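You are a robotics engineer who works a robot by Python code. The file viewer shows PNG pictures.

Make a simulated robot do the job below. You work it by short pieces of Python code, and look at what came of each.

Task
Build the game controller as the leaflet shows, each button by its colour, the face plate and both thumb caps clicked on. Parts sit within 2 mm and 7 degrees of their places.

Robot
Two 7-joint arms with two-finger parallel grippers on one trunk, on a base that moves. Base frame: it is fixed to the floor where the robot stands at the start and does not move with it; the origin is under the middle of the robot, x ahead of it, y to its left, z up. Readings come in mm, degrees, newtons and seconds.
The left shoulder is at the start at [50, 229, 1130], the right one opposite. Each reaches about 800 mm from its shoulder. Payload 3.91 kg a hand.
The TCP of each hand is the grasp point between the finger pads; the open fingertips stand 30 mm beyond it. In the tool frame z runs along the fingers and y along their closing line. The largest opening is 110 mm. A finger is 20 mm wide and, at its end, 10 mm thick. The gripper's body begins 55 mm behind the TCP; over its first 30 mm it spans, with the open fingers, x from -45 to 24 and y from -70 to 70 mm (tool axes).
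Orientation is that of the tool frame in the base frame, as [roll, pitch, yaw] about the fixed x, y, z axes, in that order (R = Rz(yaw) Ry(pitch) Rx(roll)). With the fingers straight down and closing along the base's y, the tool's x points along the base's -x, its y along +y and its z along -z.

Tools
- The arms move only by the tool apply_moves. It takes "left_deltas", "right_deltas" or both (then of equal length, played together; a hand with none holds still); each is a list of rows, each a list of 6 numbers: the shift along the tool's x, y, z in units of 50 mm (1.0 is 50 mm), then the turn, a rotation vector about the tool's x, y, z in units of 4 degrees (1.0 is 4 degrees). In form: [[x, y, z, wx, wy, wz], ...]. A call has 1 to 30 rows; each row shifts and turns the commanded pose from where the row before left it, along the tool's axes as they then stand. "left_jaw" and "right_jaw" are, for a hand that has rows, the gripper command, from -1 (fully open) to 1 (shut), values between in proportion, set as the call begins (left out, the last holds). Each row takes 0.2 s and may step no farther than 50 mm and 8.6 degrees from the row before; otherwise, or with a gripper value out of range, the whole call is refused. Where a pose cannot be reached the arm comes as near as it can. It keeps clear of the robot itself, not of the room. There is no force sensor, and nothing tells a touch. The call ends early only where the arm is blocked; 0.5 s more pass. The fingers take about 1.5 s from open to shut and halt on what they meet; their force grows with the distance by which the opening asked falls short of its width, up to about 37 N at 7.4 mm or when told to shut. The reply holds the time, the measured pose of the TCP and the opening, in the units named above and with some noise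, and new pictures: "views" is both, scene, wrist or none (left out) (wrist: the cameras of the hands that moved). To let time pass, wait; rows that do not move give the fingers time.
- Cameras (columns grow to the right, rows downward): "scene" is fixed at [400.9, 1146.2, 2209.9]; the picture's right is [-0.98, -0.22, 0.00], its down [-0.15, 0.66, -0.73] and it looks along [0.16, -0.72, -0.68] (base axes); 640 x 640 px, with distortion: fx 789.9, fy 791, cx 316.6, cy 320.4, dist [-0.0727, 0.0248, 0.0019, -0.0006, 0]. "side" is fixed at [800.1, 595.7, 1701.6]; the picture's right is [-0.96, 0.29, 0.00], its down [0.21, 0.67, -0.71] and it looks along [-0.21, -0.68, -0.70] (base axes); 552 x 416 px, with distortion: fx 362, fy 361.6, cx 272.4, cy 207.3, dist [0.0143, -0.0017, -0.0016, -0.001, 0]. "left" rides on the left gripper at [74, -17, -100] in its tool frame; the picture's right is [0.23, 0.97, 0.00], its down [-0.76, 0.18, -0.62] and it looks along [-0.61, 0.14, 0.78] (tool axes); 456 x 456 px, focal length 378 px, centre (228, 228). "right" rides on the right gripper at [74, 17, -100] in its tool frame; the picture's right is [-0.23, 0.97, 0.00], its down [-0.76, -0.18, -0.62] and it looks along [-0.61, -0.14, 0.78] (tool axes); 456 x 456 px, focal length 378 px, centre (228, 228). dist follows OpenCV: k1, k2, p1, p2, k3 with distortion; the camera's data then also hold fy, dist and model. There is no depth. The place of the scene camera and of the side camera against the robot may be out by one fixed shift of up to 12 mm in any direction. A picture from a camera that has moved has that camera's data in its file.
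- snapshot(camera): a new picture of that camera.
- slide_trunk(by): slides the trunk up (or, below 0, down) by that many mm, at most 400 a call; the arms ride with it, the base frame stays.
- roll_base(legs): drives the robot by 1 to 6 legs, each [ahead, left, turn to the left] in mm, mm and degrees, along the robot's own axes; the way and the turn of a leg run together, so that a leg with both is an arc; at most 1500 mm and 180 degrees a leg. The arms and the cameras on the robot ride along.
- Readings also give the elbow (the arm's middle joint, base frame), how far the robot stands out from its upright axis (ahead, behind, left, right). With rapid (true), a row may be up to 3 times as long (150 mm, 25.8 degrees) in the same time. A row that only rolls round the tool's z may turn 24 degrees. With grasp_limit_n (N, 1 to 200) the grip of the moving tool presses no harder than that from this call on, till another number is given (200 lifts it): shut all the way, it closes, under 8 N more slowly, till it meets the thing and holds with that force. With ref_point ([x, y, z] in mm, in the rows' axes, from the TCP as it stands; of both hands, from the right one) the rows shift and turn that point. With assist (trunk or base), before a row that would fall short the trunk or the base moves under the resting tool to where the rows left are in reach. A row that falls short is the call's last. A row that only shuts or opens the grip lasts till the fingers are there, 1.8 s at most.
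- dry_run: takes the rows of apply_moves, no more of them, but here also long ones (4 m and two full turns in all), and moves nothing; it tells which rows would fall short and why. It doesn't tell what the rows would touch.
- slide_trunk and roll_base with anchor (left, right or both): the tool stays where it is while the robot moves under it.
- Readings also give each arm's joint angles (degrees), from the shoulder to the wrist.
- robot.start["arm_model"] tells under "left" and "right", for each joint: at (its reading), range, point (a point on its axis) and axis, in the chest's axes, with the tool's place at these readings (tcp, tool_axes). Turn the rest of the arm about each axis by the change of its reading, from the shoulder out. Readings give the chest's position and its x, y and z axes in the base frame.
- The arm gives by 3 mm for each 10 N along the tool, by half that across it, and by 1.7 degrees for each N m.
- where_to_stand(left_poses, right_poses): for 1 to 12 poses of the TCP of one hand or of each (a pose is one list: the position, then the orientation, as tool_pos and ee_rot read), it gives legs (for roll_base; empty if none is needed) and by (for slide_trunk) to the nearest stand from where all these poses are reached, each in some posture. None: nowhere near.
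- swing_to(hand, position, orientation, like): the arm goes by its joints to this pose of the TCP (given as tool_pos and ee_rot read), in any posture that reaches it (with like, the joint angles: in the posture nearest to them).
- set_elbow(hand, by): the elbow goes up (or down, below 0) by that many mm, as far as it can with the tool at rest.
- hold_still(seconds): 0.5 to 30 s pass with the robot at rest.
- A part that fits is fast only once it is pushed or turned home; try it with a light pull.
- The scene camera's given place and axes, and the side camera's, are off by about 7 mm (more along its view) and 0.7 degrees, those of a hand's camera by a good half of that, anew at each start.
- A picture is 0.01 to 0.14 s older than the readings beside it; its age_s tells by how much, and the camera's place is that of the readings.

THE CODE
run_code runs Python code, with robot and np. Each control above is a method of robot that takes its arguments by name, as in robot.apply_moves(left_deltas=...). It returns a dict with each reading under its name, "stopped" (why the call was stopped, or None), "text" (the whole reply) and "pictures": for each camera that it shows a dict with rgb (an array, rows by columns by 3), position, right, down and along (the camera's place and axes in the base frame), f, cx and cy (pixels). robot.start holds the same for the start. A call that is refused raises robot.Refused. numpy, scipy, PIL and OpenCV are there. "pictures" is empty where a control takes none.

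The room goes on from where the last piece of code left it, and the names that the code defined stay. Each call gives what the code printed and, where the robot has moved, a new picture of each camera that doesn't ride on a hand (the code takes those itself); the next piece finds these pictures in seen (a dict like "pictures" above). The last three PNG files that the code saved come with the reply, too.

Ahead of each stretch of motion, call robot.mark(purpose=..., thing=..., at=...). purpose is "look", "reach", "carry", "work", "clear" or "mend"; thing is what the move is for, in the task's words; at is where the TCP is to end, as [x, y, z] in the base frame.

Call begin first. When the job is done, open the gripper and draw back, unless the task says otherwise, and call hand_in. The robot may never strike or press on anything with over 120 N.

Request:
begin()

```text
The code runs in /workdir/runs/start0.
time_s: 0.0
left_tool_pos: [285.7, 348.7, 1111.2]
left_ee_rot: [-180.0, 0.0, 180.0]
left_gripper_width: 110.5
left_joint angles: [12.6, 109.8, 14.3, 125.6, -57.9, 99.4, -141.4]
left_elbow: [46.3, 521.2, 1238.6]
right_tool_pos: [376.8, -299.1, 1135.9]
right_ee_rot: [-180.0, 0.1, 179.9]
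right_gripper_width: 109.9
right_joint angles: [-18.5, 127.4, 37.1, 109.0, -52.5, 90.2, -142.6]
right_elbow: [128.7, -467.1, 1310.9]
trunk travel left (down, up): [-350.0, 153.0]
robot x, y, heading: [2.4, -1.5, -0.1]
stands out: [424.0, 295.0, 591.0, 543.0]
chest position: [0.3, -0.0, 1130.5]
chest axes: [[1.0, 0.0, 0.0], [0.0, 1.0, 0.0], [0.0, 0.0, 1.0]]
at 0 s; pictures: scene, side
```

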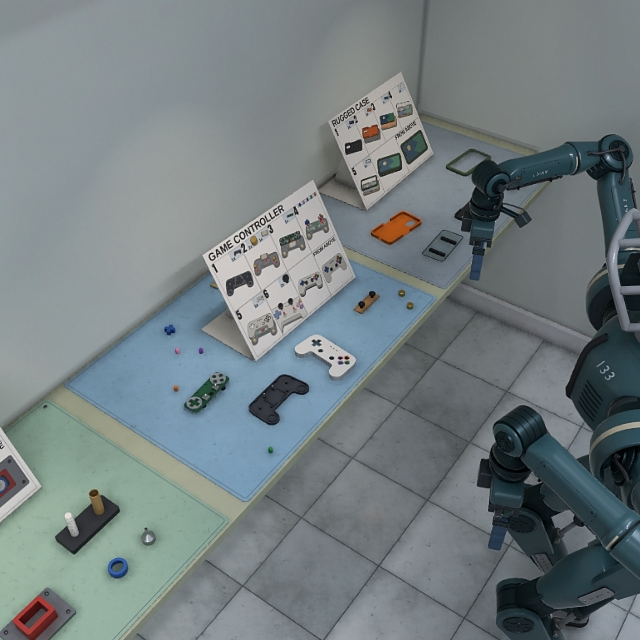

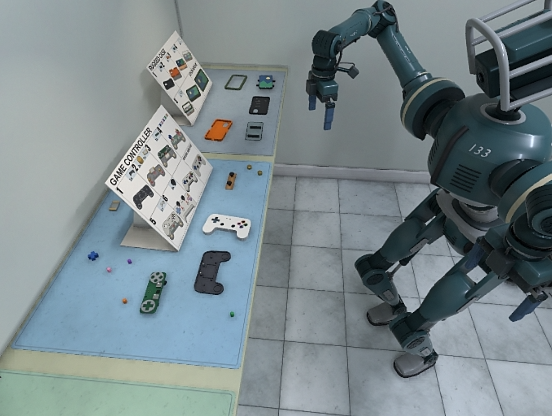

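```python
from PIL import Image
import cv2, json
print(robot.start.keys())
for k,v in robot.start.items():
    if k not in('pictures','text'): print(k,v)
P=robot.start['pictures']
for k,v in P.items():
    print(k,{a:b for a,b in v.items() if a!='rgb'})
def crop(img,x0,y0,x1,y1,s,name):
    im=Image.fromarray(img[y0:y1,x0:x1]).resize((int((x1-x0)*s),int((y1-y0)*s)),Image.LANCZOS); im.save(name)
crop(P['scene']['rgb'],190,170,370,370,5,'a.png')
crop(P['scene']['rgb'],140,260,440,480,4,'b.png')
crop(P['side']['rgb'],70,90,290,340,4,'c.png')
```

```text
dict_keys(['stopped', 'text', 'time_s', 'left_tool_pos', 'left_ee_rot', 'left_gripper_width', 'left_joint angles', 'left_elbow', 'right_tool_pos', 'right_ee_rot', 'right_gripper_width', 'right_joint angles', 'right_elbow', 'trunk travel left (down, up)', 'robot x, y, heading', 'stands out', 'chest position', 'chest axes', 'pictures', 'arm_model'])
stopped None
time_s 0.0
left_tool_pos [285.7, 348.7, 1111.2]
left_ee_rot [-180.0, 0.0, 180.0]
left_gripper_width 110.5
left_joint angles [12.6, 109.8, 14.3, 125.6, -57.9, 99.4, -141.4]
left_elbow [46.3, 521.2, 1238.6]
right_tool_pos [376.8, -299.1, 1135.9]
right_ee_rot [-180.0, 0.1, 179.9]
right_gripper_width 109.9
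right_joint angles [-18.5, 127.4, 37.1, 109.0, -52.5, 90.2, -142.6]
right_elbow [128.7, -467.1, 1310.9]
trunk travel left (down, up) [-350.0, 153.0]
robot x, y, heading [2.4, -1.5, -0.1]
stands out [424.0, 295.0, 591.0, 543.0]
chest position [0.3, -0.0, 1130.5]
chest axes [[1.0, 0.0, 0.0], [0.0, 1.0, 0.0], [0.0, 0.0, 1.0]]
arm_model {'left': {'at': [12.58, 109.83, 14.26, 125.57, -57.94, 99.37, -141.41], 'range': [[-66.0, 170.0], [-23.0, 147.0], [-147.0, 147.0], [2.0, 144.0], [-164.0, 164.0], [-115.0, 115.0], [-172.0, 172.0]], 'point': [[50.0, 164.6, 0.0], [50.0, 229.0, 0.0], [43.1, 316.5, 30.8], [45.0, 518.9, 111.4], [128.3, 474.2, 137.5], [285.6, 348.7, 170.8], [285.6, 348.7, 115.8]], 'axis': [[0.0, -1.0, 0.0], [0.976, 0.0, 0.2178], [0.0739, -0.9407, -0.3312], [0.439, 0.3288, -0.8362], [-0.7714, 0.6151, -0.163], [0.6235, 0.7819, 0.0001], [-0.0002, 0.0001, 1.0]], 'slides': [False, False, False, False, False, False, False], 'tcp': [285.7, 348.7, -19.2], 'tool_axes': [[-1.0, -0.0003, -0.0002], [-0.0003, 1.0, -0.0001], [0.0002, -0.0001, -1.0]]}, 'right': {'at': [-18.5, 127.38, 37.14, 109.0, -52.47, 90.19, -142.64], 'range': [[-66.0, 170.0], [-23.0, 147.0], [-147.0, 147.0], [2.0, 144.0], [-164.0, 164.0], [-115.0, 115.0], [-172.0, 172.0]], 'point': [[50.0, -164.6, 0.0], [50.0, -229.0, 0.0], [67.9, -302.9, 53.5], [127.9, -468.0, 182.5], [213.9, -422.5, 195.0], [376.2, -299.1, 195.8], [376.3, -299.1, 140.8]], 'axis': [[0.0, -1.0, 0.0], [-0.9483, 0.0, 0.3174], [0.1927, -0.7946, 0.5757], [-0.3715, 0.4839, 0.7923], [0.796, 0.6053, 0.0036], [-0.6053, 0.796, -0.0011], [0.0008, -0.0008, -1.0]], 'slides': [False, False, False, False, False, False, False], 'tcp': [376.4, -299.2, 5.8], 'tool_axes': [[-1.0, 0.0019, -0.0008], [0.0019, 1.0, -0.0008], [0.0008, -0.0008, -1.0]]}}
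scene {'position': array([ 400.9, 1146.2, 2209.9]), 'right': array([-0.9753, -0.2208,  0.    ]), 'down': array([-0.1501,  0.6629, -0.7335]), 'along': array([ 0.162 , -0.7154, -0.6797]), 'f': 789.9, 'cx': 316.6, 'cy': 320.4, 'fy': 791.0, 'dist': array([-0.0727,  0.0248,  0.0019, -0.0006,  0.    ]), 'model': 'radial', 'age_s': 0.099}
right {'position': array([ 302.2, -283.1, 1236.9]), 'right': array([ 2.305e-01,  9.731e-01, -1.000e-04]), 'down': array([ 0.7595, -0.1799,  0.6253]), 'along': array([ 0.6084, -0.1442, -0.7805]), 'f': 378.5, 'cx': 228.0, 'cy': 228.0, 'age_s': 0.099}
left {'position': array([ 212.8,  331.9, 1210.9]), 'right': array([-2.286e-01,  9.736e-01,  8.000e-04]), 'down': array([0.7616, 0.1782, 0.6231]), 'along': array([ 0.6065,  0.143 , -0.7822]), 'f': 378.5, 'cx': 228.0, 'cy': 228.0, 'age_s': 0.125}
side {'position': array([ 800.1,  595.7, 1701.6]), 'right': array([-0.956 ,  0.2934,  0.    ]), 'down': array([ 0.2056,  0.6699, -0.7134]), 'along': array([-0.2093, -0.682 , -0.7008]), 'f': 362.0, 'cx': 272.4, 'cy': 207.3, 'fy': 361.6, 'dist': array([ 0.0143, -0.0017, -0.0016, -0.001 ,  0.    ]), 'model': 'radial', 'age_s': 0.109}
at 0 s; pictures: a.png, b.png, c.png
```

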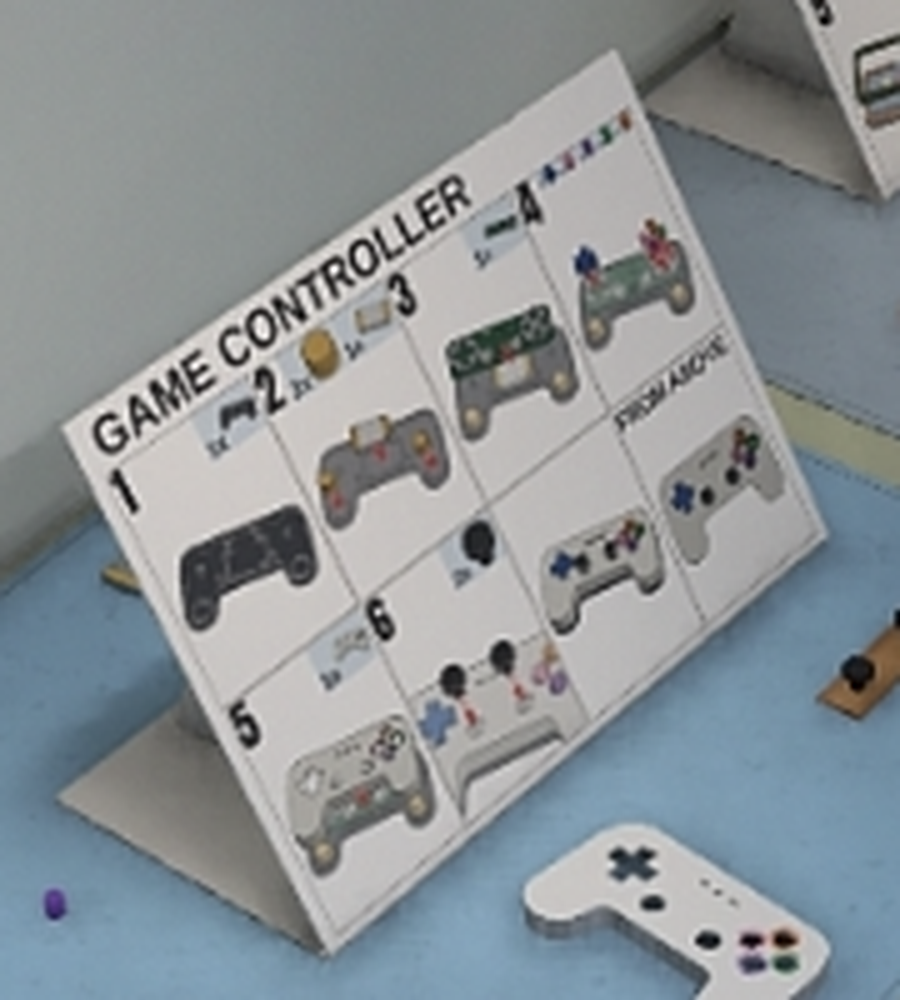

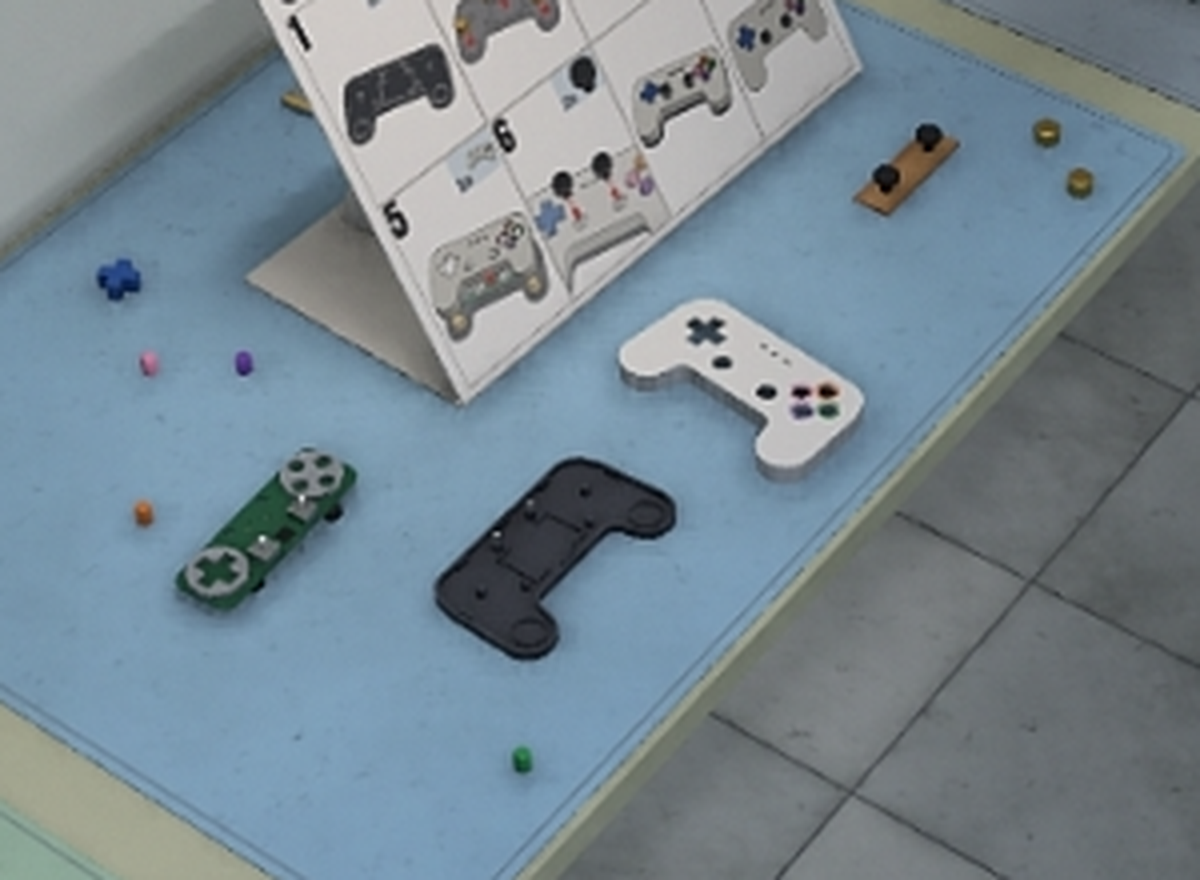

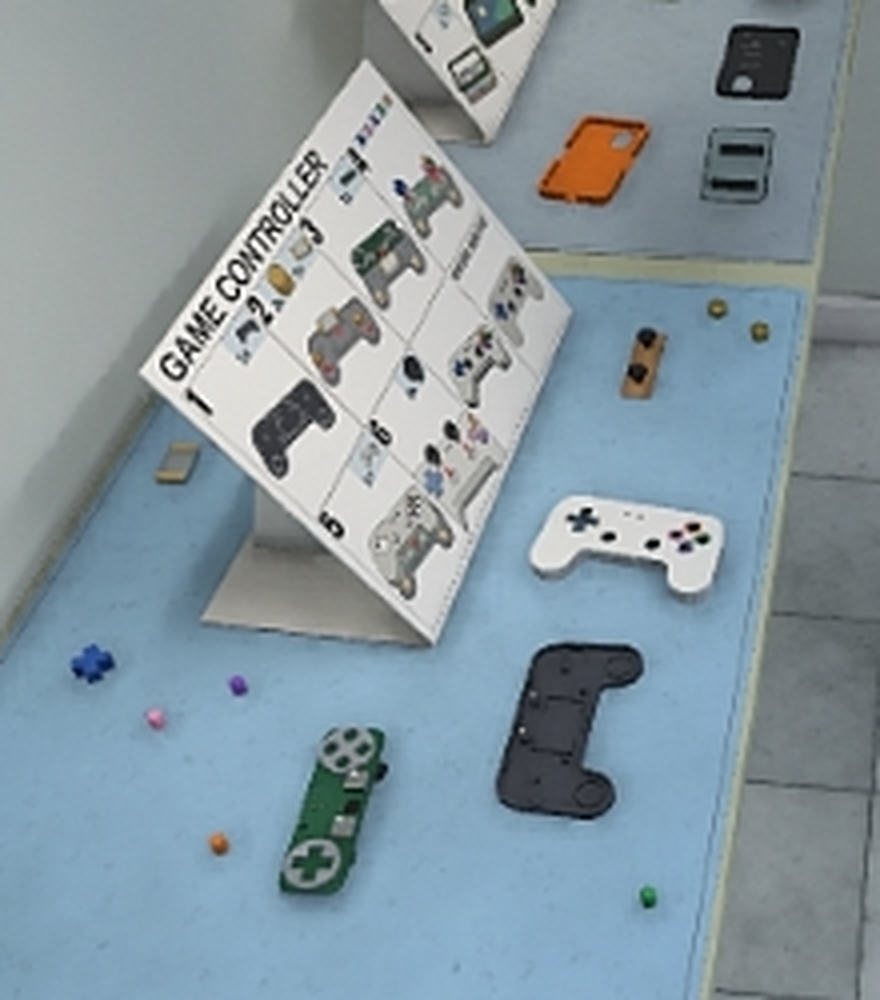

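```python
from scipy.spatial.transform import Rotation as Rot
def ray(c,u,v):
    f=c['f']; fy=c.get('fy',f)
    if c.get('dist') is not None:
        K=np.array([[f,0,c['cx']],[0,fy,c['cy']],[0,0,1]])
        x,y=cv2.undistortPoints(np.array([[[u,v]]],float),K,np.array(c['dist']))[0,0]
    else: x,y=(u-c['cx'])/f,(v-c['cy'])/fy
    d=np.array(c['right'])*x+np.array(c['down'])*y+np.array(c['along'])
    return np.array(c['position'],float),d/np.linalg.norm(d)
def proj(c,p):
    p=np.atleast_2d(np.array(p,float))-np.array(c['position'])
    x=p@c['right']/(p@c['along']); y=p@c['down']/(p@c['along'])
    if c.get('dist') is not None:
        k1,k2,p1,p2,k3=c['dist']; r2=x*x+y*y; g=1+k1*r2+k2*r2*r2+k3*r2**3
        x,y=x*g+2*p1*x*y+p2*(r2+2*x*x), y*g+p1*(r2+2*y*y)+2*p2*x*y
    return np.stack([c['f']*x+c['cx'],c.get('fy',c['f'])*y+c['cy']],-1)
def tri(obs):
    A=np.zeros((3,3));b=np.zeros(3);rs=[]
    for c,u,v in obs:
        o,d=ray(c,u,v);M=np.eye(3)-np.outer(d,d);A+=M;b+=M@o;rs.append((o,M))
    p=np.linalg.solve(A,b)
    return p,[round(float(np.linalg.norm(M@(p-o))),1) for o,M in rs]
def onz(c,u,v,z):
    o,d=ray(c,u,v); return o+d*(z-o[2])/d[2]
S,D=P['scene'],P['side']
def sb(x,y): return (140+x/4-.375,260+y/4-.375)
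def sc(x,y): return (70+x/4-.375,90+y/4-.375)
def sa(x,y): return (190+x/5-.4,170+y/5-.4)
pts={'dpad':(sb(119,278),sc(92,663)),'pink':(sb(149,363),sc(156,718)),'purple':(sb(244,363),sc(238,685)),'orange':(sb(144,513),sc(219,844)),'green':(sb(522,760),sc(648,897)),
'm1':(sb(1047,132),sc(717,308)),'m2':(sb(1080,183),sc(760,331)),'cap1':(sb(929,135),sc(646,336)),'cap2':(sb(886,177),sc(637,372)),
'pcb_d':(sb(217,571),sc(313,863)),'pcb_b':(sb(312,473),sc(348,749)),'fp_d':(sb(706,330),sc(582,519)),'fp_s1':(sb(722,362),sc(608,537)),'fp_s2':(sb(766,392),sc(652,544)),
'shell_mL':(sb(528,633),sc(589,794)),'shell_mR':(sb(646,513),sc(620,665)),
'leaf_bl':(sb(462,402),sc(434,644)),'leaf_br':(sb(862,68),sc(573,313)),'leaf_tl':(sa(63,428),sc(141,373)),'leaf_tr':(sa(612,50),sc(367,60)),'foot':(sb(246,277),sc(203,620)),'batt':(sb(284,99),sc(190,481))}
for k,(a,b) in pts.items():
    p,e=tri([(S,*a),(D,*b)]); print(k,p.round(1),e)
Image.fromarray(np.hstack([P['left']['rgb'],P['right']['rgb']])).resize((1824,912),Image.LANCZOS).save('a.png')
```

```text
dpad [1201.1 -417.1  603.7] [4.4, 4.4]
pink [1133.5 -307.9  634.6] [3.4, 3.4]
purple [1056.1 -298.2  662.9] [4.6, 4.6]
orange [1071.3 -136.4  672.2] [0.2, 0.2]
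green [757.9  52.8 741.6] [2.5, 2.5]
m1 [ 542.2 -563.9  759.1] [12.2, 12.2]
m2 [ 511.2 -510.5  762.9] [11.8, 11.8]
cap1 [ 622.7 -540.2  760.2] [11.6, 11.6]
cap2 [ 643.7 -488.6  760.3] [11.0, 11.0]
pcb_d [994.8 -74.4 704. ] [0.7, 0.7]
pcb_b [ 961.7 -170.2  705. ] [2.9, 2.9]
fp_d [ 733.3 -323.9  745.8] [8.4, 8.4]
fp_s1 [ 715.6 -293.7  748.2] [7.7, 7.7]
fp_s2 [ 680.7 -269.1  752.9] [8.1, 8.1]
shell_mL [782.5 -52.  729.9] [3.9, 3.9]
shell_mR [ 734.4 -160.8  736.6] [6.0, 6.0]
leaf_bl [ 881.  -246.6  716.8] [5.4, 5.4]
leaf_br [ 684.9 -613.7  749.6] [10.9, 10.9]
leaf_tl [1025.7 -309.7 1002.5] [11.3, 11.3]
leaf_tr [ 824.7 -643.  1044.7] [13.8, 13.8]
foot [1084.8 -385.1  660.7] [5.9, 5.9]
batt [1051.8 -409.7  811.3] [4.2, 4.2]
at 0 s; pictures: a.png
```

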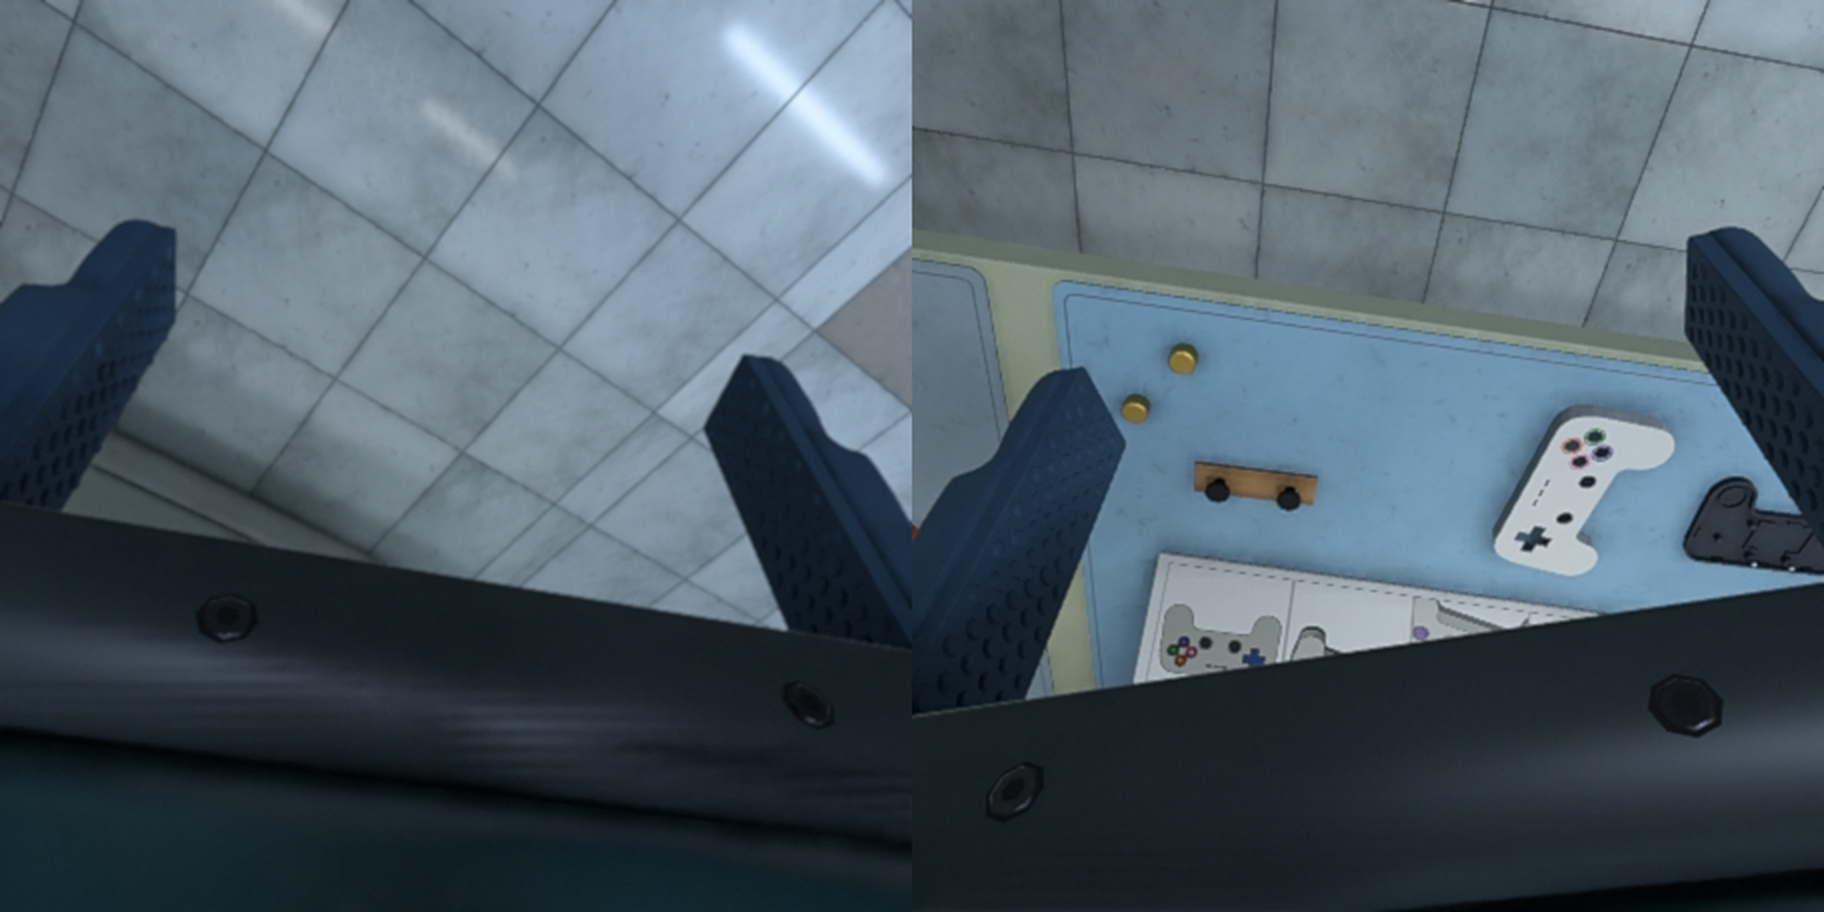

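```python
R0=P['right']
crop(R0['rgb'],60,130,260,340,5,'a.png')
crop(R0['rgb'],270,180,456,320,6,'b.png')
sn=[robot.snapshot(camera='scene') for i in range(1)]
print(sn[0].keys(), sn[0]['text'])
import inspect
print([m for m in dir(robot) if not m.startswith('_')])
```

```text
dict_keys(['stopped', 'text', 'taken', 'pictures']) taken
['Refused', 'start']
at 0 s; pictures: a.png, b.png
```

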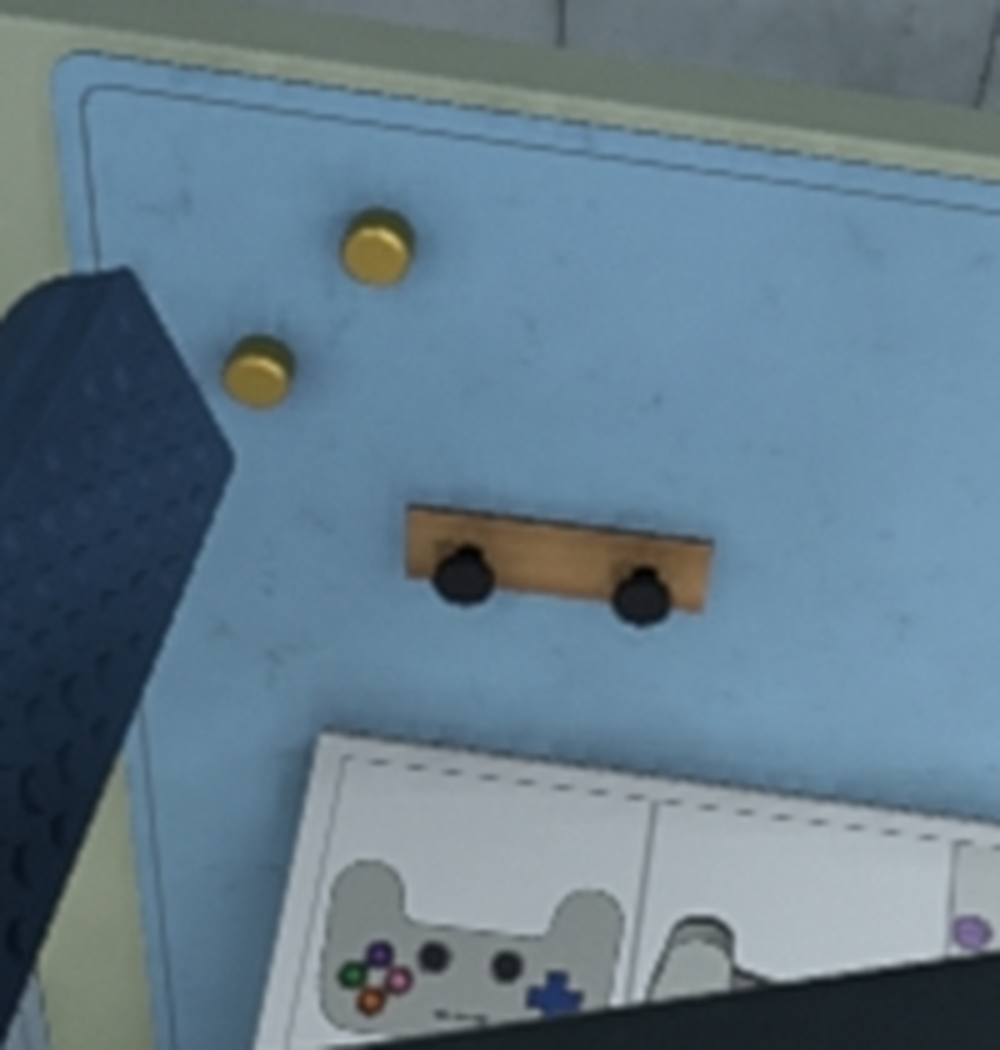

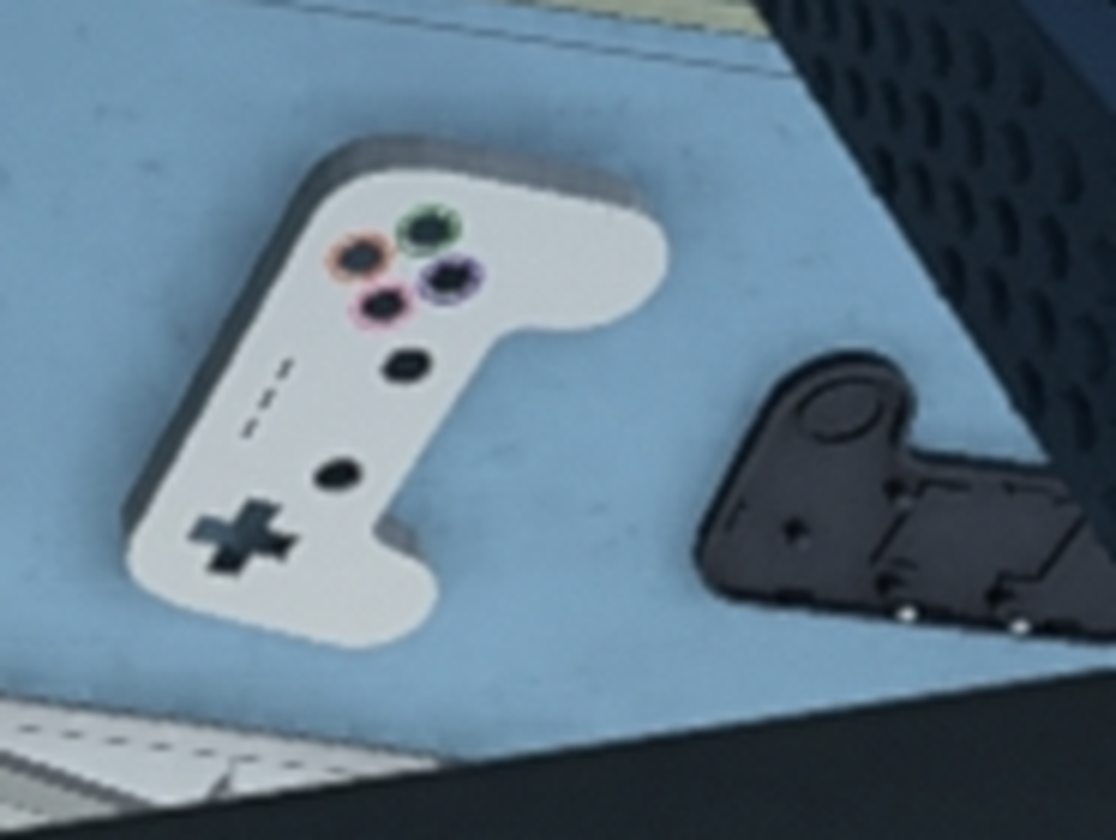

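```python
from scipy.optimize import least_squares
def ra(x,y): return (60+x/5-.4,130+y/5-.4)
def rb(x,y): return (270+x/6-.42,180+y/6-.42)
ro={'m1':ra(258,372),'m2':ra(378,248),'cap1':ra(463,578),'cap2':ra(641,598),'fp_d':rb(243,537),'fp_s1':rb(337,474),'fp_s2':rb(406,365),'shell_mR':rb(840,410),'leaf_br':ra(322,733)}
pts['pinR']=(sb(530,502),sc(533,694)); ro['pinR']=rb(906,612)
pts['pinL']=(sb(497,535),sc(522,731)); ro['pinL']=rb(1020,626)
pts['fp_g']=(sb(828,410),sc(702,540)); ro['fp_g']=rb(429,229)
pts['matc']=(sb(1180,150),sc(805,288)); ro['matc']=ra(58,58)
pts['batt']=(None,sc(179,463))
def adj(c,d):
    c2=dict(c); Rm=Rot.from_rotvec(np.radians(d[3:6])).as_matrix()
    c2['position']=np.array(c['position'])+d[:3]
    for k in('right','down','along'): c2[k]=Rm@np.array(c[k])
    return c2
names=[k for k in pts if k!='batt']
hz={'dpad':6,'pink':6,'purple':6,'orange':6,'green':6,'m1':6,'m2':6,'leaf_bl':0,'leaf_br':0,'foot':0,'matc':0,'shell_mL':3,'shell_mR':3}
x0=np.concatenate([np.zeros(18),[760]]+[onz(S,*pts[k][0],760) for k in names])
def res(x):
    cs=[adj(S,x[:6]),adj(D,x[6:12]),adj(R0,x[12:18])]; r=[]
    X=dict(zip(names,x[19:].reshape(-1,3)))
    for k in names:
        r+=list((proj(cs[0],X[k])[0]-pts[k][0])/.5)+list((proj(cs[1],X[k])[0]-pts[k][1])/.5)
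        if k in ro: r+=list((proj(cs[2],X[k])[0]-ro[k])/.7)
        if k in hz: r.append((X[k][2]-x[18]-hz[k])/2)
    r.append((X['leaf_tl'][2]-X['leaf_tr'][2]))
    r+=list(x[:3]/7)+list(x[3:6]/.45)+list(x[6:9]/7)+list(x[9:12]/.45)+list(x[12:15]/2.5)+list(x[15:18]/.25)
    return np.array(r)
s=least_squares(res,x0,loss='soft_l1'); x=s.x
print(x[:18].round(2),x[18],np.abs(res(x)).max())
X0=dict(zip(names,x[19:].reshape(-1,3)))
for k in names: print(k,X0[k].round(1))
Sa,Da=adj(S,x[:6]),adj(D,x[6:12]); ZT=x[18]
print('batt',onz(Da,*sc(179,463),ZT+6))
for n,p in {'edge1':sb(1186,150),'edge2':sb(525,878),'back1':sb(0,262),'back2':sb(280,45)}.items(): print(n,onz(Sa,*p,ZT))
# top view
def ortho(c,x0,x1,y0,y1,z,s):
    xs=np.arange(x1,x0,-1/s); ys=np.arange(y1,y0,-1/s)
    Y,Xx=np.meshgrid(ys,xs); p=np.stack([Xx,Y,np.full_like(Xx,z)],-1).reshape(-1,3)
    uv=proj(c,p).reshape(*Xx.shape,2).astype(np.float32)
    return cv2.remap(c['rgb'],uv[...,0],uv[...,1],cv2.INTER_CUBIC)
Image.fromarray(ortho(Sa,350,1250,-750,350,ZT,1)).save('a.png')
Image.fromarray(ortho(Da,350,1250,-750,350,ZT,1)).save('b.png')
```

```text
[ 3.   -1.13  6.   -0.31 -0.04  0.45 -4.37 -0.02 -3.13  0.07 -0.05 -0.08
  0.12  0.15 -0.22  0.09 -0.   -0.06] 809.9691083936634 1.9775749120568662
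dpad [1117.2 -222.2  815.9]
pink [1070.3 -153.4  815.9]
purple [1011.9 -167.1  815.8]
orange [1027.8  -31.1  815.9]
green [755.9  95.8 815.9]
m1 [ 552.8 -504.6  816. ]
m2 [ 523.3 -457.7  816.3]
cap1 [ 629.5 -473.3  823.9]
cap2 [ 649.6 -425.5  823. ]
pcb_d [966.4   7.5 822.2]
pcb_b [936.6 -79.1 823.3]
fp_d [ 733.1 -255.4  822.6]
fp_s1 [ 716.8 -230.1  822. ]
fp_s2 [ 684.3 -211.2  822. ]
shell_mL [778.3   3.3 812.9]
shell_mR [ 734.2 -104.5  812. ]
leaf_bl [ 868.8 -169.5  810.4]
leaf_br [ 689.6 -545.5  812.2]
leaf_tl [1002.5 -227.2 1074.2]
leaf_tr [ 826.  -604.1 1074.2]
foot [1038.8 -247.3  810.1]
pinR [801.9 -87.9 822.5]
pinL [814.5 -57.9 822.2]
fp_g [ 643.7 -203.9  822.3]
matc [ 459.3 -516.7  808.9]
batt [1054.75847417 -431.49772388  815.96910839]
edge1 [ 457.87891403 -514.62538556  809.96910839]
edge2 [734.1027634  168.48144447 809.96910839]
back1 [1201.93886726 -224.52912663  809.96910839]
back2 [1096.10815467 -481.07465485  809.96910839]
at 0 s; pictures: a.png, b.png
```

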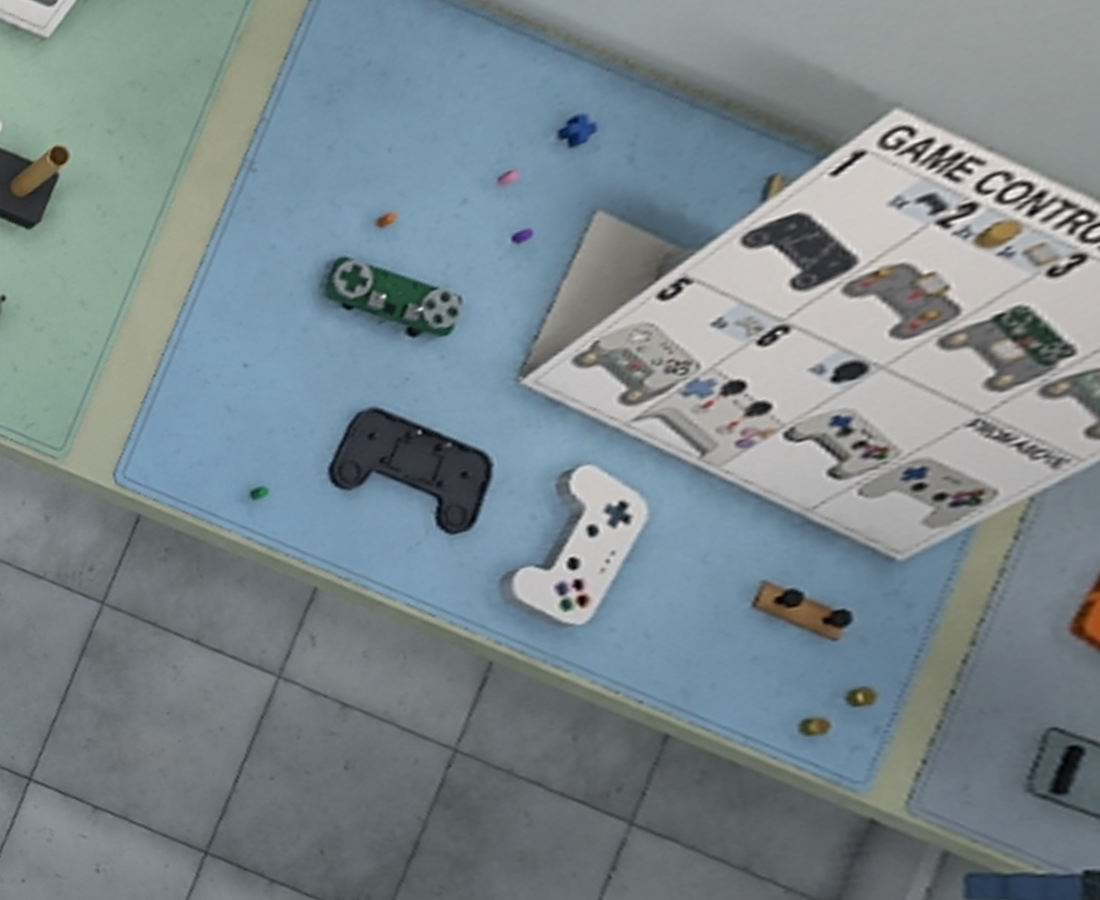

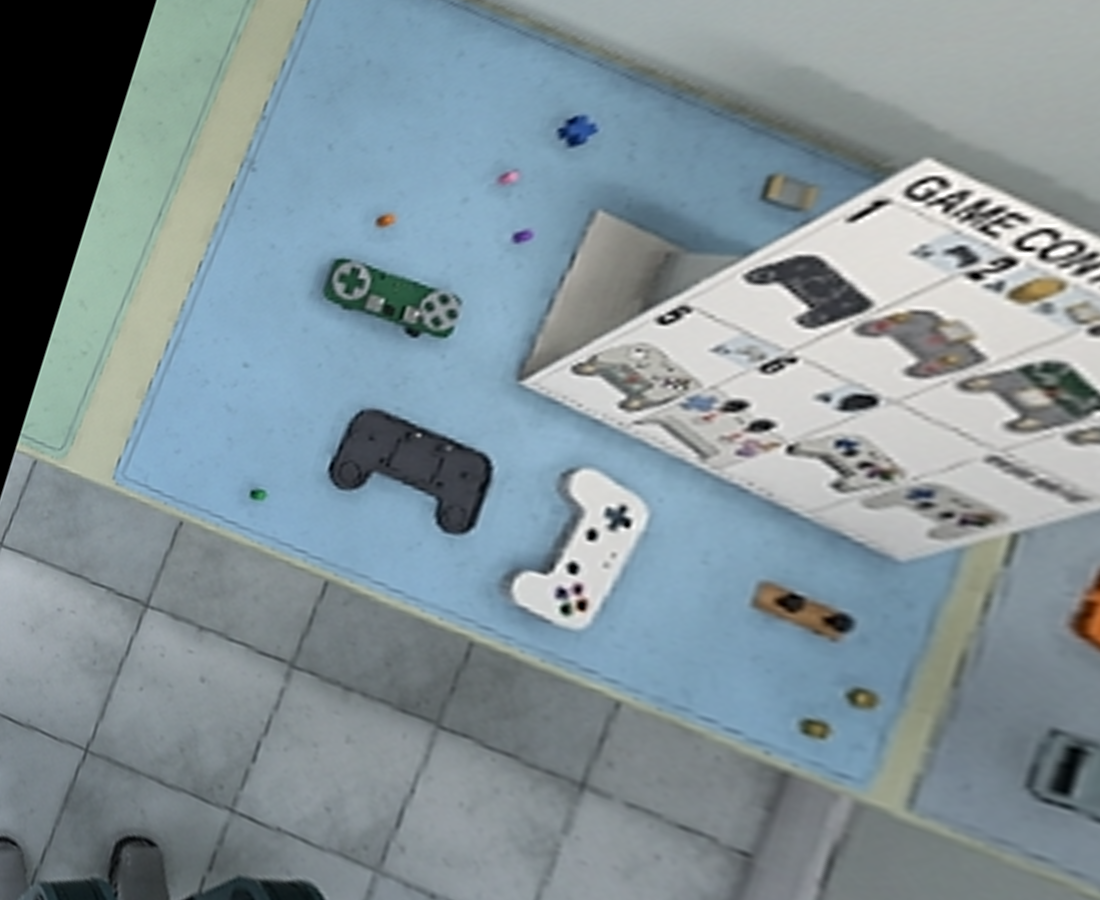

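```python
TH=np.radians(-22.0)
Uv=np.array([np.cos(TH),np.sin(TH),0]);Vv=np.array([-np.sin(TH),np.cos(TH),0]);Zv=np.array([0,0,1.])
RT=np.stack([Uv,Vv,Zv],1)
def toT(p): return np.array(p,float)@RT
def toB(p): return RT@np.array(p,float)
for k in names: print(k,toT(X0[k]).round(1))
crop(D['rgb'],270,0,552,416,3,'a.png')
crop(S['rgb'],420,100,640,640,2.5,'b.png')
crop(D['rgb'],60,120,200,280,7,'c.png')
for n,(u,v) in {'toeR':(368,316),'toeL':(395,368)}.items(): print(n,onz(Da,u,v,20))
for p in [(1055,-431,840),(1117,-222,840),(785,-62,840),(523,-458,840)]:
    for yaw in (158,):
        print(p,robot.where_to_stand(left_poses=[[*p,180,0,yaw]])['text'])
        print(p,robot.where_to_stand(right_poses=[[*p,180,0,yaw]])['text'])
```

```text
dpad [1119.1  212.5  815.9]
pink [1049.8  258.7  815.9]
purple [1000.8  224.1  815.8]
orange [964.6 356.2 815.9]
green [665.  371.9 815.9]
m1 [ 701.5 -260.7  816. ]
m2 [ 656.6 -228.4  816.3]
cap1 [ 761.  -203.   823.9]
cap2 [ 761.7 -151.2  823. ]
pcb_d [893.2 369.  822.2]
pcb_b [898.  277.6 823.3]
fp_d [775.4  37.9 822.6]
fp_s1 [750.8  55.2 822. ]
fp_s2 [713.6  60.5 822. ]
shell_mL [720.4 294.6 812.9]
shell_mR [719.9 178.2 812. ]
leaf_bl [869.  168.3 810.4]
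leaf_br [ 843.8 -247.5  812.2]
leaf_tl [1014.6  164.9 1074.2]
leaf_tr [ 992.1 -250.7 1074.2]
foot [1055.8  159.8  810.1]
pinR [776.4 218.9 822.5]
pinL [776.9 251.5 822.2]
fp_g [673.2  52.1 822.3]
matc [ 619.4 -307.   808.9]
toeR [  63.43302355 -140.08153652   20.        ]
toeL [ 68.92954217 128.13469715  20.        ]
(1055, -431, 840) legs: [[375.0, -150.0, 0.0], [0.0, 0.0, -90.0]]
by: -100.0
(1055, -431, 840) legs: [[375.0, -225.0, 0.0], [0.0, 0.0, 60.0]]
by: -200.0
(1117, -222, 840) legs: [[450.0, 0.0, 0.0], [0.0, 0.0, -90.0]]
by: -200.0
(1117, -222, 840) legs: [[450.0, 0.0, 0.0], [0.0, 0.0, 60.0]]
by: 0.0
(785, -62, 840) legs: [[300.0, -150.0, 0.0]]
by: 0.0
(785, -62, 840) legs: [[300.0, 0.0, 0.0]]
by: 0.0
(523, -458, 840) legs: [[225.0, -300.0, 0.0]]
by: 0.0
(523, -458, 840) legs: [[75.0, 0.0, 0.0]]
by: 0.0
at 0 s; pictures: scene, side, a.png, b.png, c.png
```

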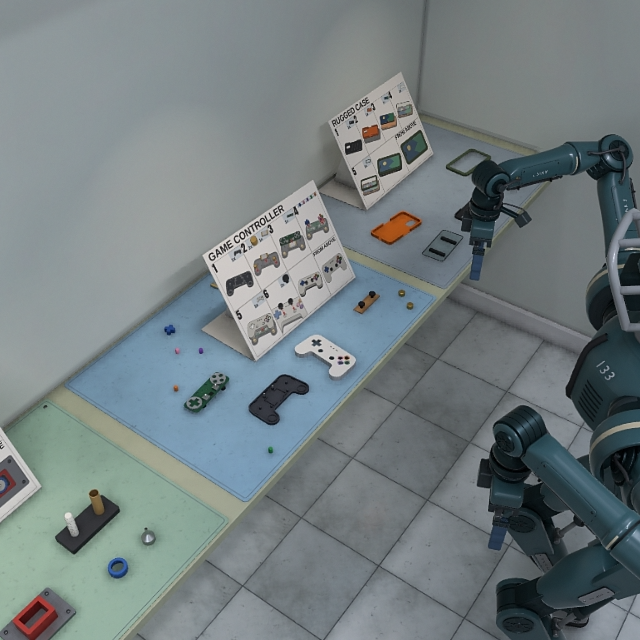

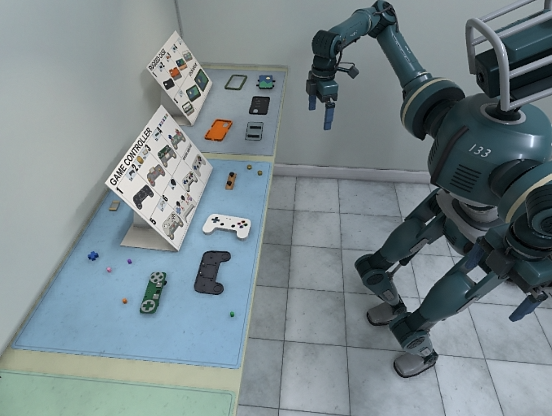

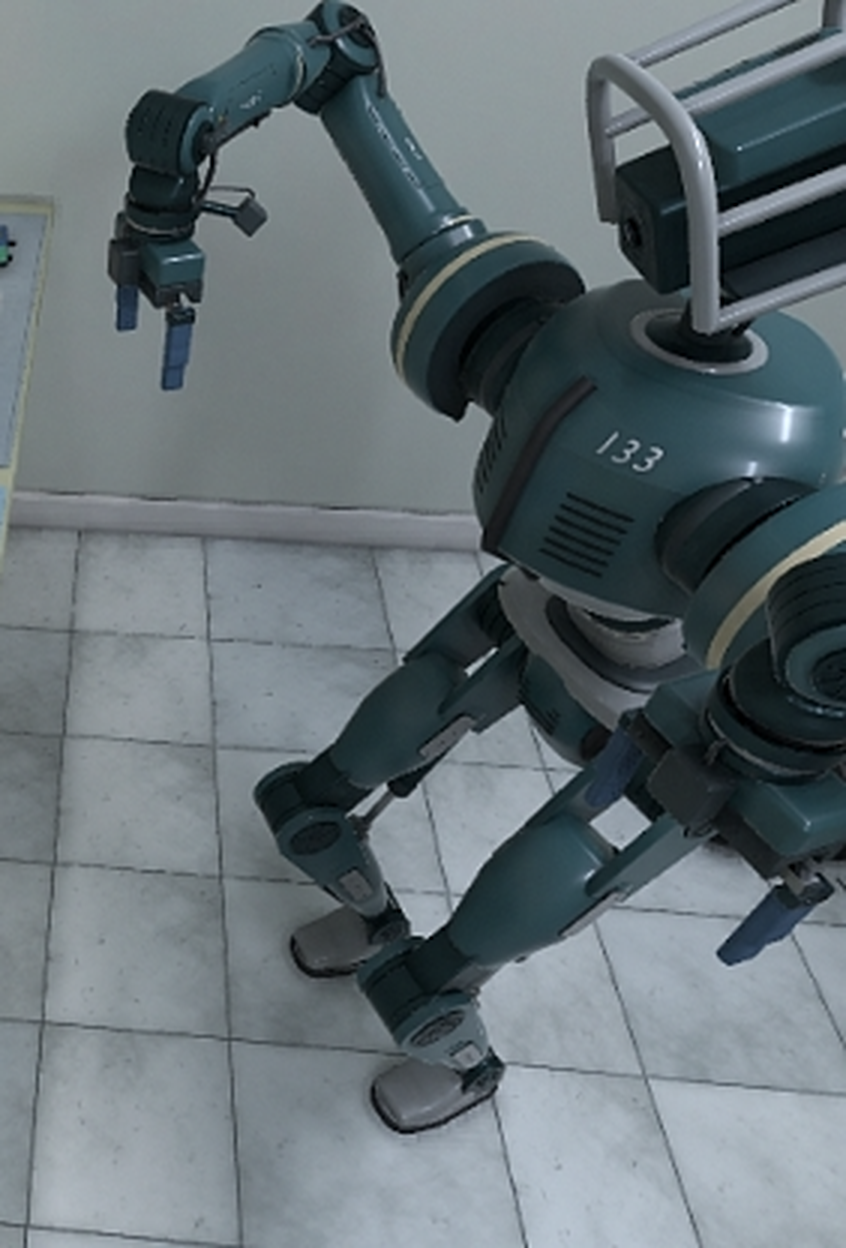

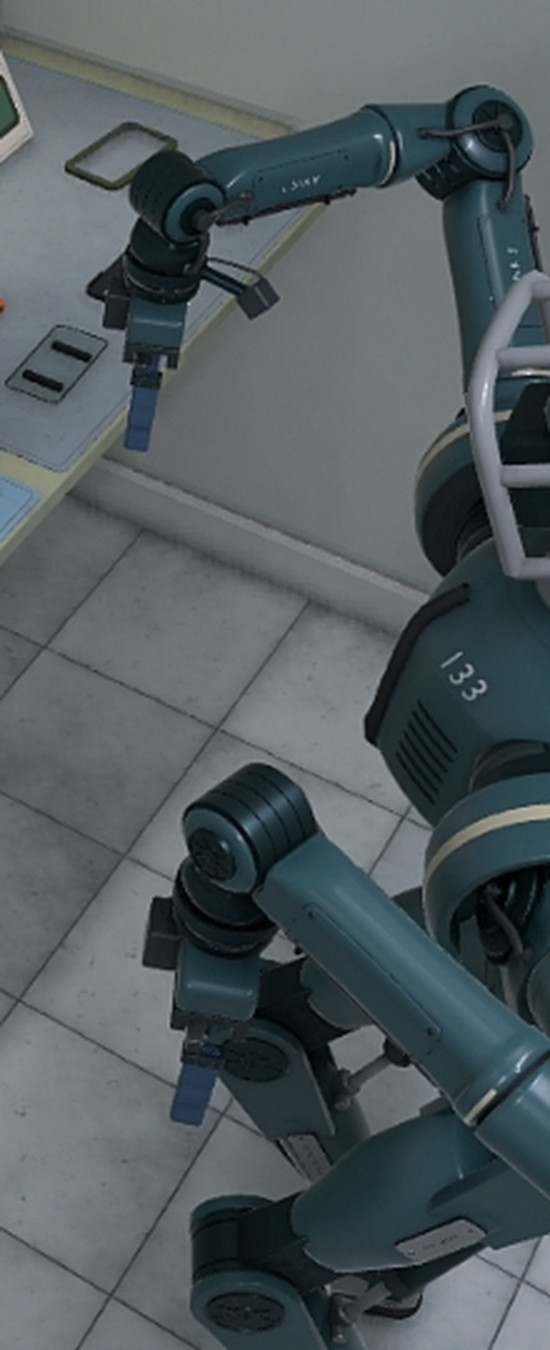

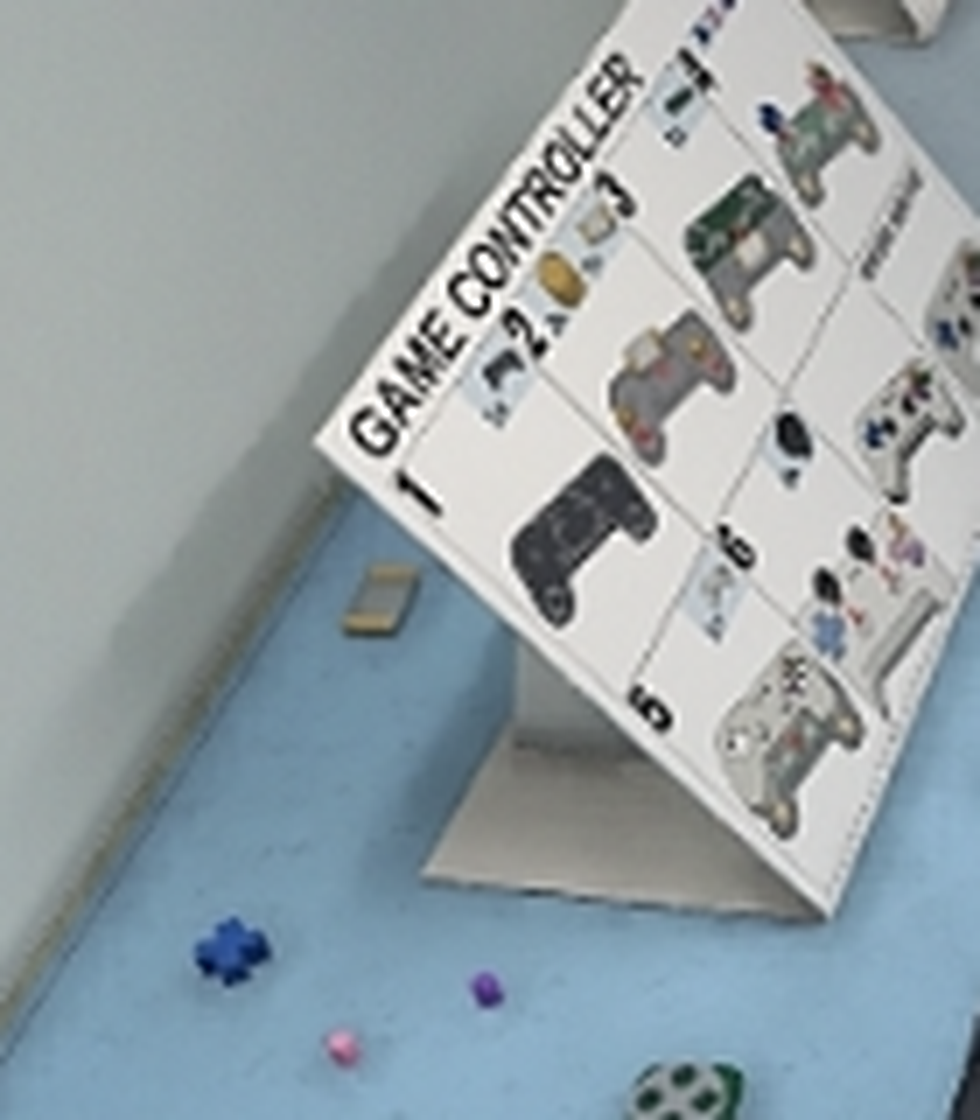

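```python
AM=robot.start['arm_model']
def rotm(ax,a):
    ax=np.array(ax,float);ax/=np.linalg.norm(ax);K=np.array([[0,-ax[2],ax[1]],[ax[2],0,-ax[0]],[-ax[1],ax[0],0]])
    return np.eye(3)+np.sin(a)*K+(1-np.cos(a))*K@K
def fk(h,q):
    m=AM[h];R=np.eye(3);t=np.zeros(3);pts_=[];axs=[]
    for i in range(7):
        p=np.array(m['point'][i]);Ri=rotm(m['axis'][i],np.radians(q[i]-m['at'][i]))
        pts_.append(R@p+t);axs.append(R@np.array(m['axis'][i]))
        t=R@(p-Ri@p)+t;R=R@Ri
    return R@np.array(m['tcp'])+t, R@np.array(m['tool_axes']).T, np.array(pts_),np.array(axs)
for h in('left','right'):
    p,R,J,A=fk(h,[0,0,0,0,0,0,0]);print(h,p.round(1),R.round(2),J.round(1),A.round(2),sep='\n')
def sd(x,y): return (270+x/3,y/3)
def ss(x,y): return (420+x/2.5,100+y/2.5)
# body points on known y planes
def ony(c,u,v,y):
    o,d=ray(c,u,v);return (o+d*(y-o[1])/d[1]).round(0)
print('strip top',ony(Da,*sd(590,382),0),ony(Sa,*ss(465,590),0))
print('strip bot',ony(Da,*sd(490,552),0),ony(Sa,*ss(372,742),0))
print('strip mid',ony(Da,*sd(520,450),0),ony(Sa,*ss(405,640),0))
print('pelvis ring',ony(Da,*sd(520,640),0),'pelvis',ony(Da,*sd(530,715),0))
print('kneeL',ony(Da,*sd(440,1025),180),ony(Sa,*ss(245,1310),180),tri([(Da,*sd(440,1025)),(Sa,*ss(245,1310))]))
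print('kneeR',tri([(Da,*sd(318,835)),(Sa,*ss(258,1058))]))
print('thighL top',ony(Da,*sd(560,815),135),ony(Da,*sd(470,890),135),ony(Da,*sd(640,740),135))
print('thighR top',ony(Da,*sd(405,660),-135),ony(Da,*sd(500,570),-135),ony(Da,*sd(345,730),-135))
print('head',ony(Da,*sd(632,235),0))
```

```text
left
[  50.   229.  -799.9]
[[-1.  0. -0.]
 [ 0.  1.  0.]
 [ 0.  0. -1.]]
[[  50.   164.6    0. ]
 [  50.   229.     0. ]
 [  50.   229.   -93. ]
 [  70.   229.  -310. ]
 [  50.   229.  -406. ]
 [  49.9  229.  -609.9]
 [  49.9  229.  -664.9]]
[[ 0. -1.  0.]
 [ 1.  0. -0.]
 [-0. -0.  1.]
 [ 0. -1. -0.]
 [ 0.  0.  1.]
 [-0. -1.  0.]
 [ 0. -0.  1.]]
right
[  49.8 -228.9 -799.9]
[[-1.  0. -0.]
 [ 0.  1. -0.]
 [ 0. -0. -1.]]
[[  50.  -164.6    0. ]
 [  50.  -229.     0. ]
 [  50.  -229.   -93. ]
 [  70.  -229.  -310. ]
 [  50.  -229.  -406. ]
 [  49.9 -228.9 -609.9]
 [  49.8 -228.9 -664.9]]
[[ 0. -1.  0.]
 [-1.  0.  0.]
 [-0. -0. -1.]
 [-0. -1. -0.]
 [-0. -0. -1.]
 [-0. -1.  0.]
 [-0. -0. -1.]]
strip top [ 115.    0. 1214.] [ 121.    0. 1215.]
strip bot [ 146.    0. 1039.] [ 152.    0. 1040.]
strip mid [ 159.    0. 1156.] [ 151.    0. 1156.]
pelvis ring [ 59.   0. 897.] pelvis [-10.   0. 754.]
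kneeL [118. 180. 422.] [138. 180. 435.] (array([141.6726851 , 195.04281077, 464.74906743]), [1.2, 1.2])
kneeR (array([142.10238454, -91.27347528, 454.79324665]), [0.3, 0.3])
thighL top [ 59. 135. 771.] [128. 135. 661.] [ 12. 135. 876.]
thighR top [  61. -135.  731.] [ -27. -135.  856.] [ 116. -135.  617.]
head [ 136.    0. 1341.]
at 0 s; pictures: none, as the robot has not moved
```

```python
def snapavg(cam,n=6):
    ps=[robot.snapshot(camera=cam)['pictures'][cam] for i in range(n)]
    c=dict(ps[-1]); c['rgb']=np.mean([p['rgb'].astype(np.float32) for p in ps],0).round().astype(np.uint8)
    for k in('position','right','down','along'): c[k]=np.mean([p[k] for p in ps],0)
    c['spread']=np.std([p['position'] for p in ps],0)
    return c
S2=snapavg('scene');D2=snapavg('side');R2=snapavg('right',8)
print(R2['spread'],R2['position'],R0['position'])
Sa=adj(S2,x[:6]);Da=adj(D2,x[6:12]);Ra=adj(R2,x[12:18])
def orthoT(c,u0,u1,v0,v1,z,s,grid=None,gain=1):
    us=u1-(np.arange(int((u1-u0)*s))+.5)/s; vs=v1-(np.arange(int((v1-v0)*s))+.5)/s
    Vg,Ug=np.meshgrid(vs,us); p=np.stack([Ug,Vg,np.full_like(Ug,z)],-1).reshape(-1,3)@RT.T
    uv=proj(c,p).reshape(*Ug.shape,2).astype(np.float32)
    im=cv2.remap(c['rgb'],uv[...,0],uv[...,1],cv2.INTER_CUBIC)
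    if gain!=1: im=(255*(im/255.)**(1/gain)).astype(np.uint8)
    im=np.ascontiguousarray(im)
    if grid:
        for u in np.arange(np.ceil(u0/grid)*grid,u1,grid):
            y=int((u1-u)*s); cv2.line(im,(0,y),(8,y),(255,0,0),1); cv2.putText(im,str(int(u)),(10,y+4),0,.4,(255,255,0),1)
            for v in np.arange(np.ceil(v0/grid)*grid,v1,grid): cv2.circle(im,(int((v1-v)*s),y),1,(255,0,0),-1)
        for v in np.arange(np.ceil(v0/grid)*grid,v1,grid):
            xx=int((v1-v)*s); cv2.putText(im,str(int(v)),(xx-12,12),0,.4,(255,255,0),1)
    return im
Image.fromarray(np.vstack([orthoT(Da,1000,1260,-80,300,ZT,3,20),orthoT(Sa,1100,1260,-80,300,ZT,3,20)])).save('a.png')
Image.fromarray(np.vstack([orthoT(c,560,680,-350,450,ZT,1.6,20*2) for c in(Sa,Da,Ra)])).save('b.png')
# leaflet rectified from scene
bl,br,tl,tr=[X0[k] for k in('leaf_bl','leaf_br','leaf_tl','leaf_tr')]
W,H=1260,900
a,b=np.meshgrid(np.arange(W)/W,np.arange(H)/H)
p=(tl[None,None]*((1-a)*(1-b))[...,None]+tr*(a*(1-b))[...,None]+bl*((1-a)*b)[...,None]+br*(a*b)[...,None]).reshape(-1,3)
uv=proj(Sa,p).reshape(H,W,2).astype(np.float32)
Image.fromarray(cv2.remap(Sa['rgb'],uv[...,0],uv[...,1],cv2.INTER_LANCZOS4)).save('c.png')
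```

```text
[0.00000000e+00 5.68434189e-14 2.27373675e-13] [ 302.2 -283.1 1236.9] [ 302.2 -283.1 1236.9]
at 0 s; pictures: a.png, b.png, c.png
```

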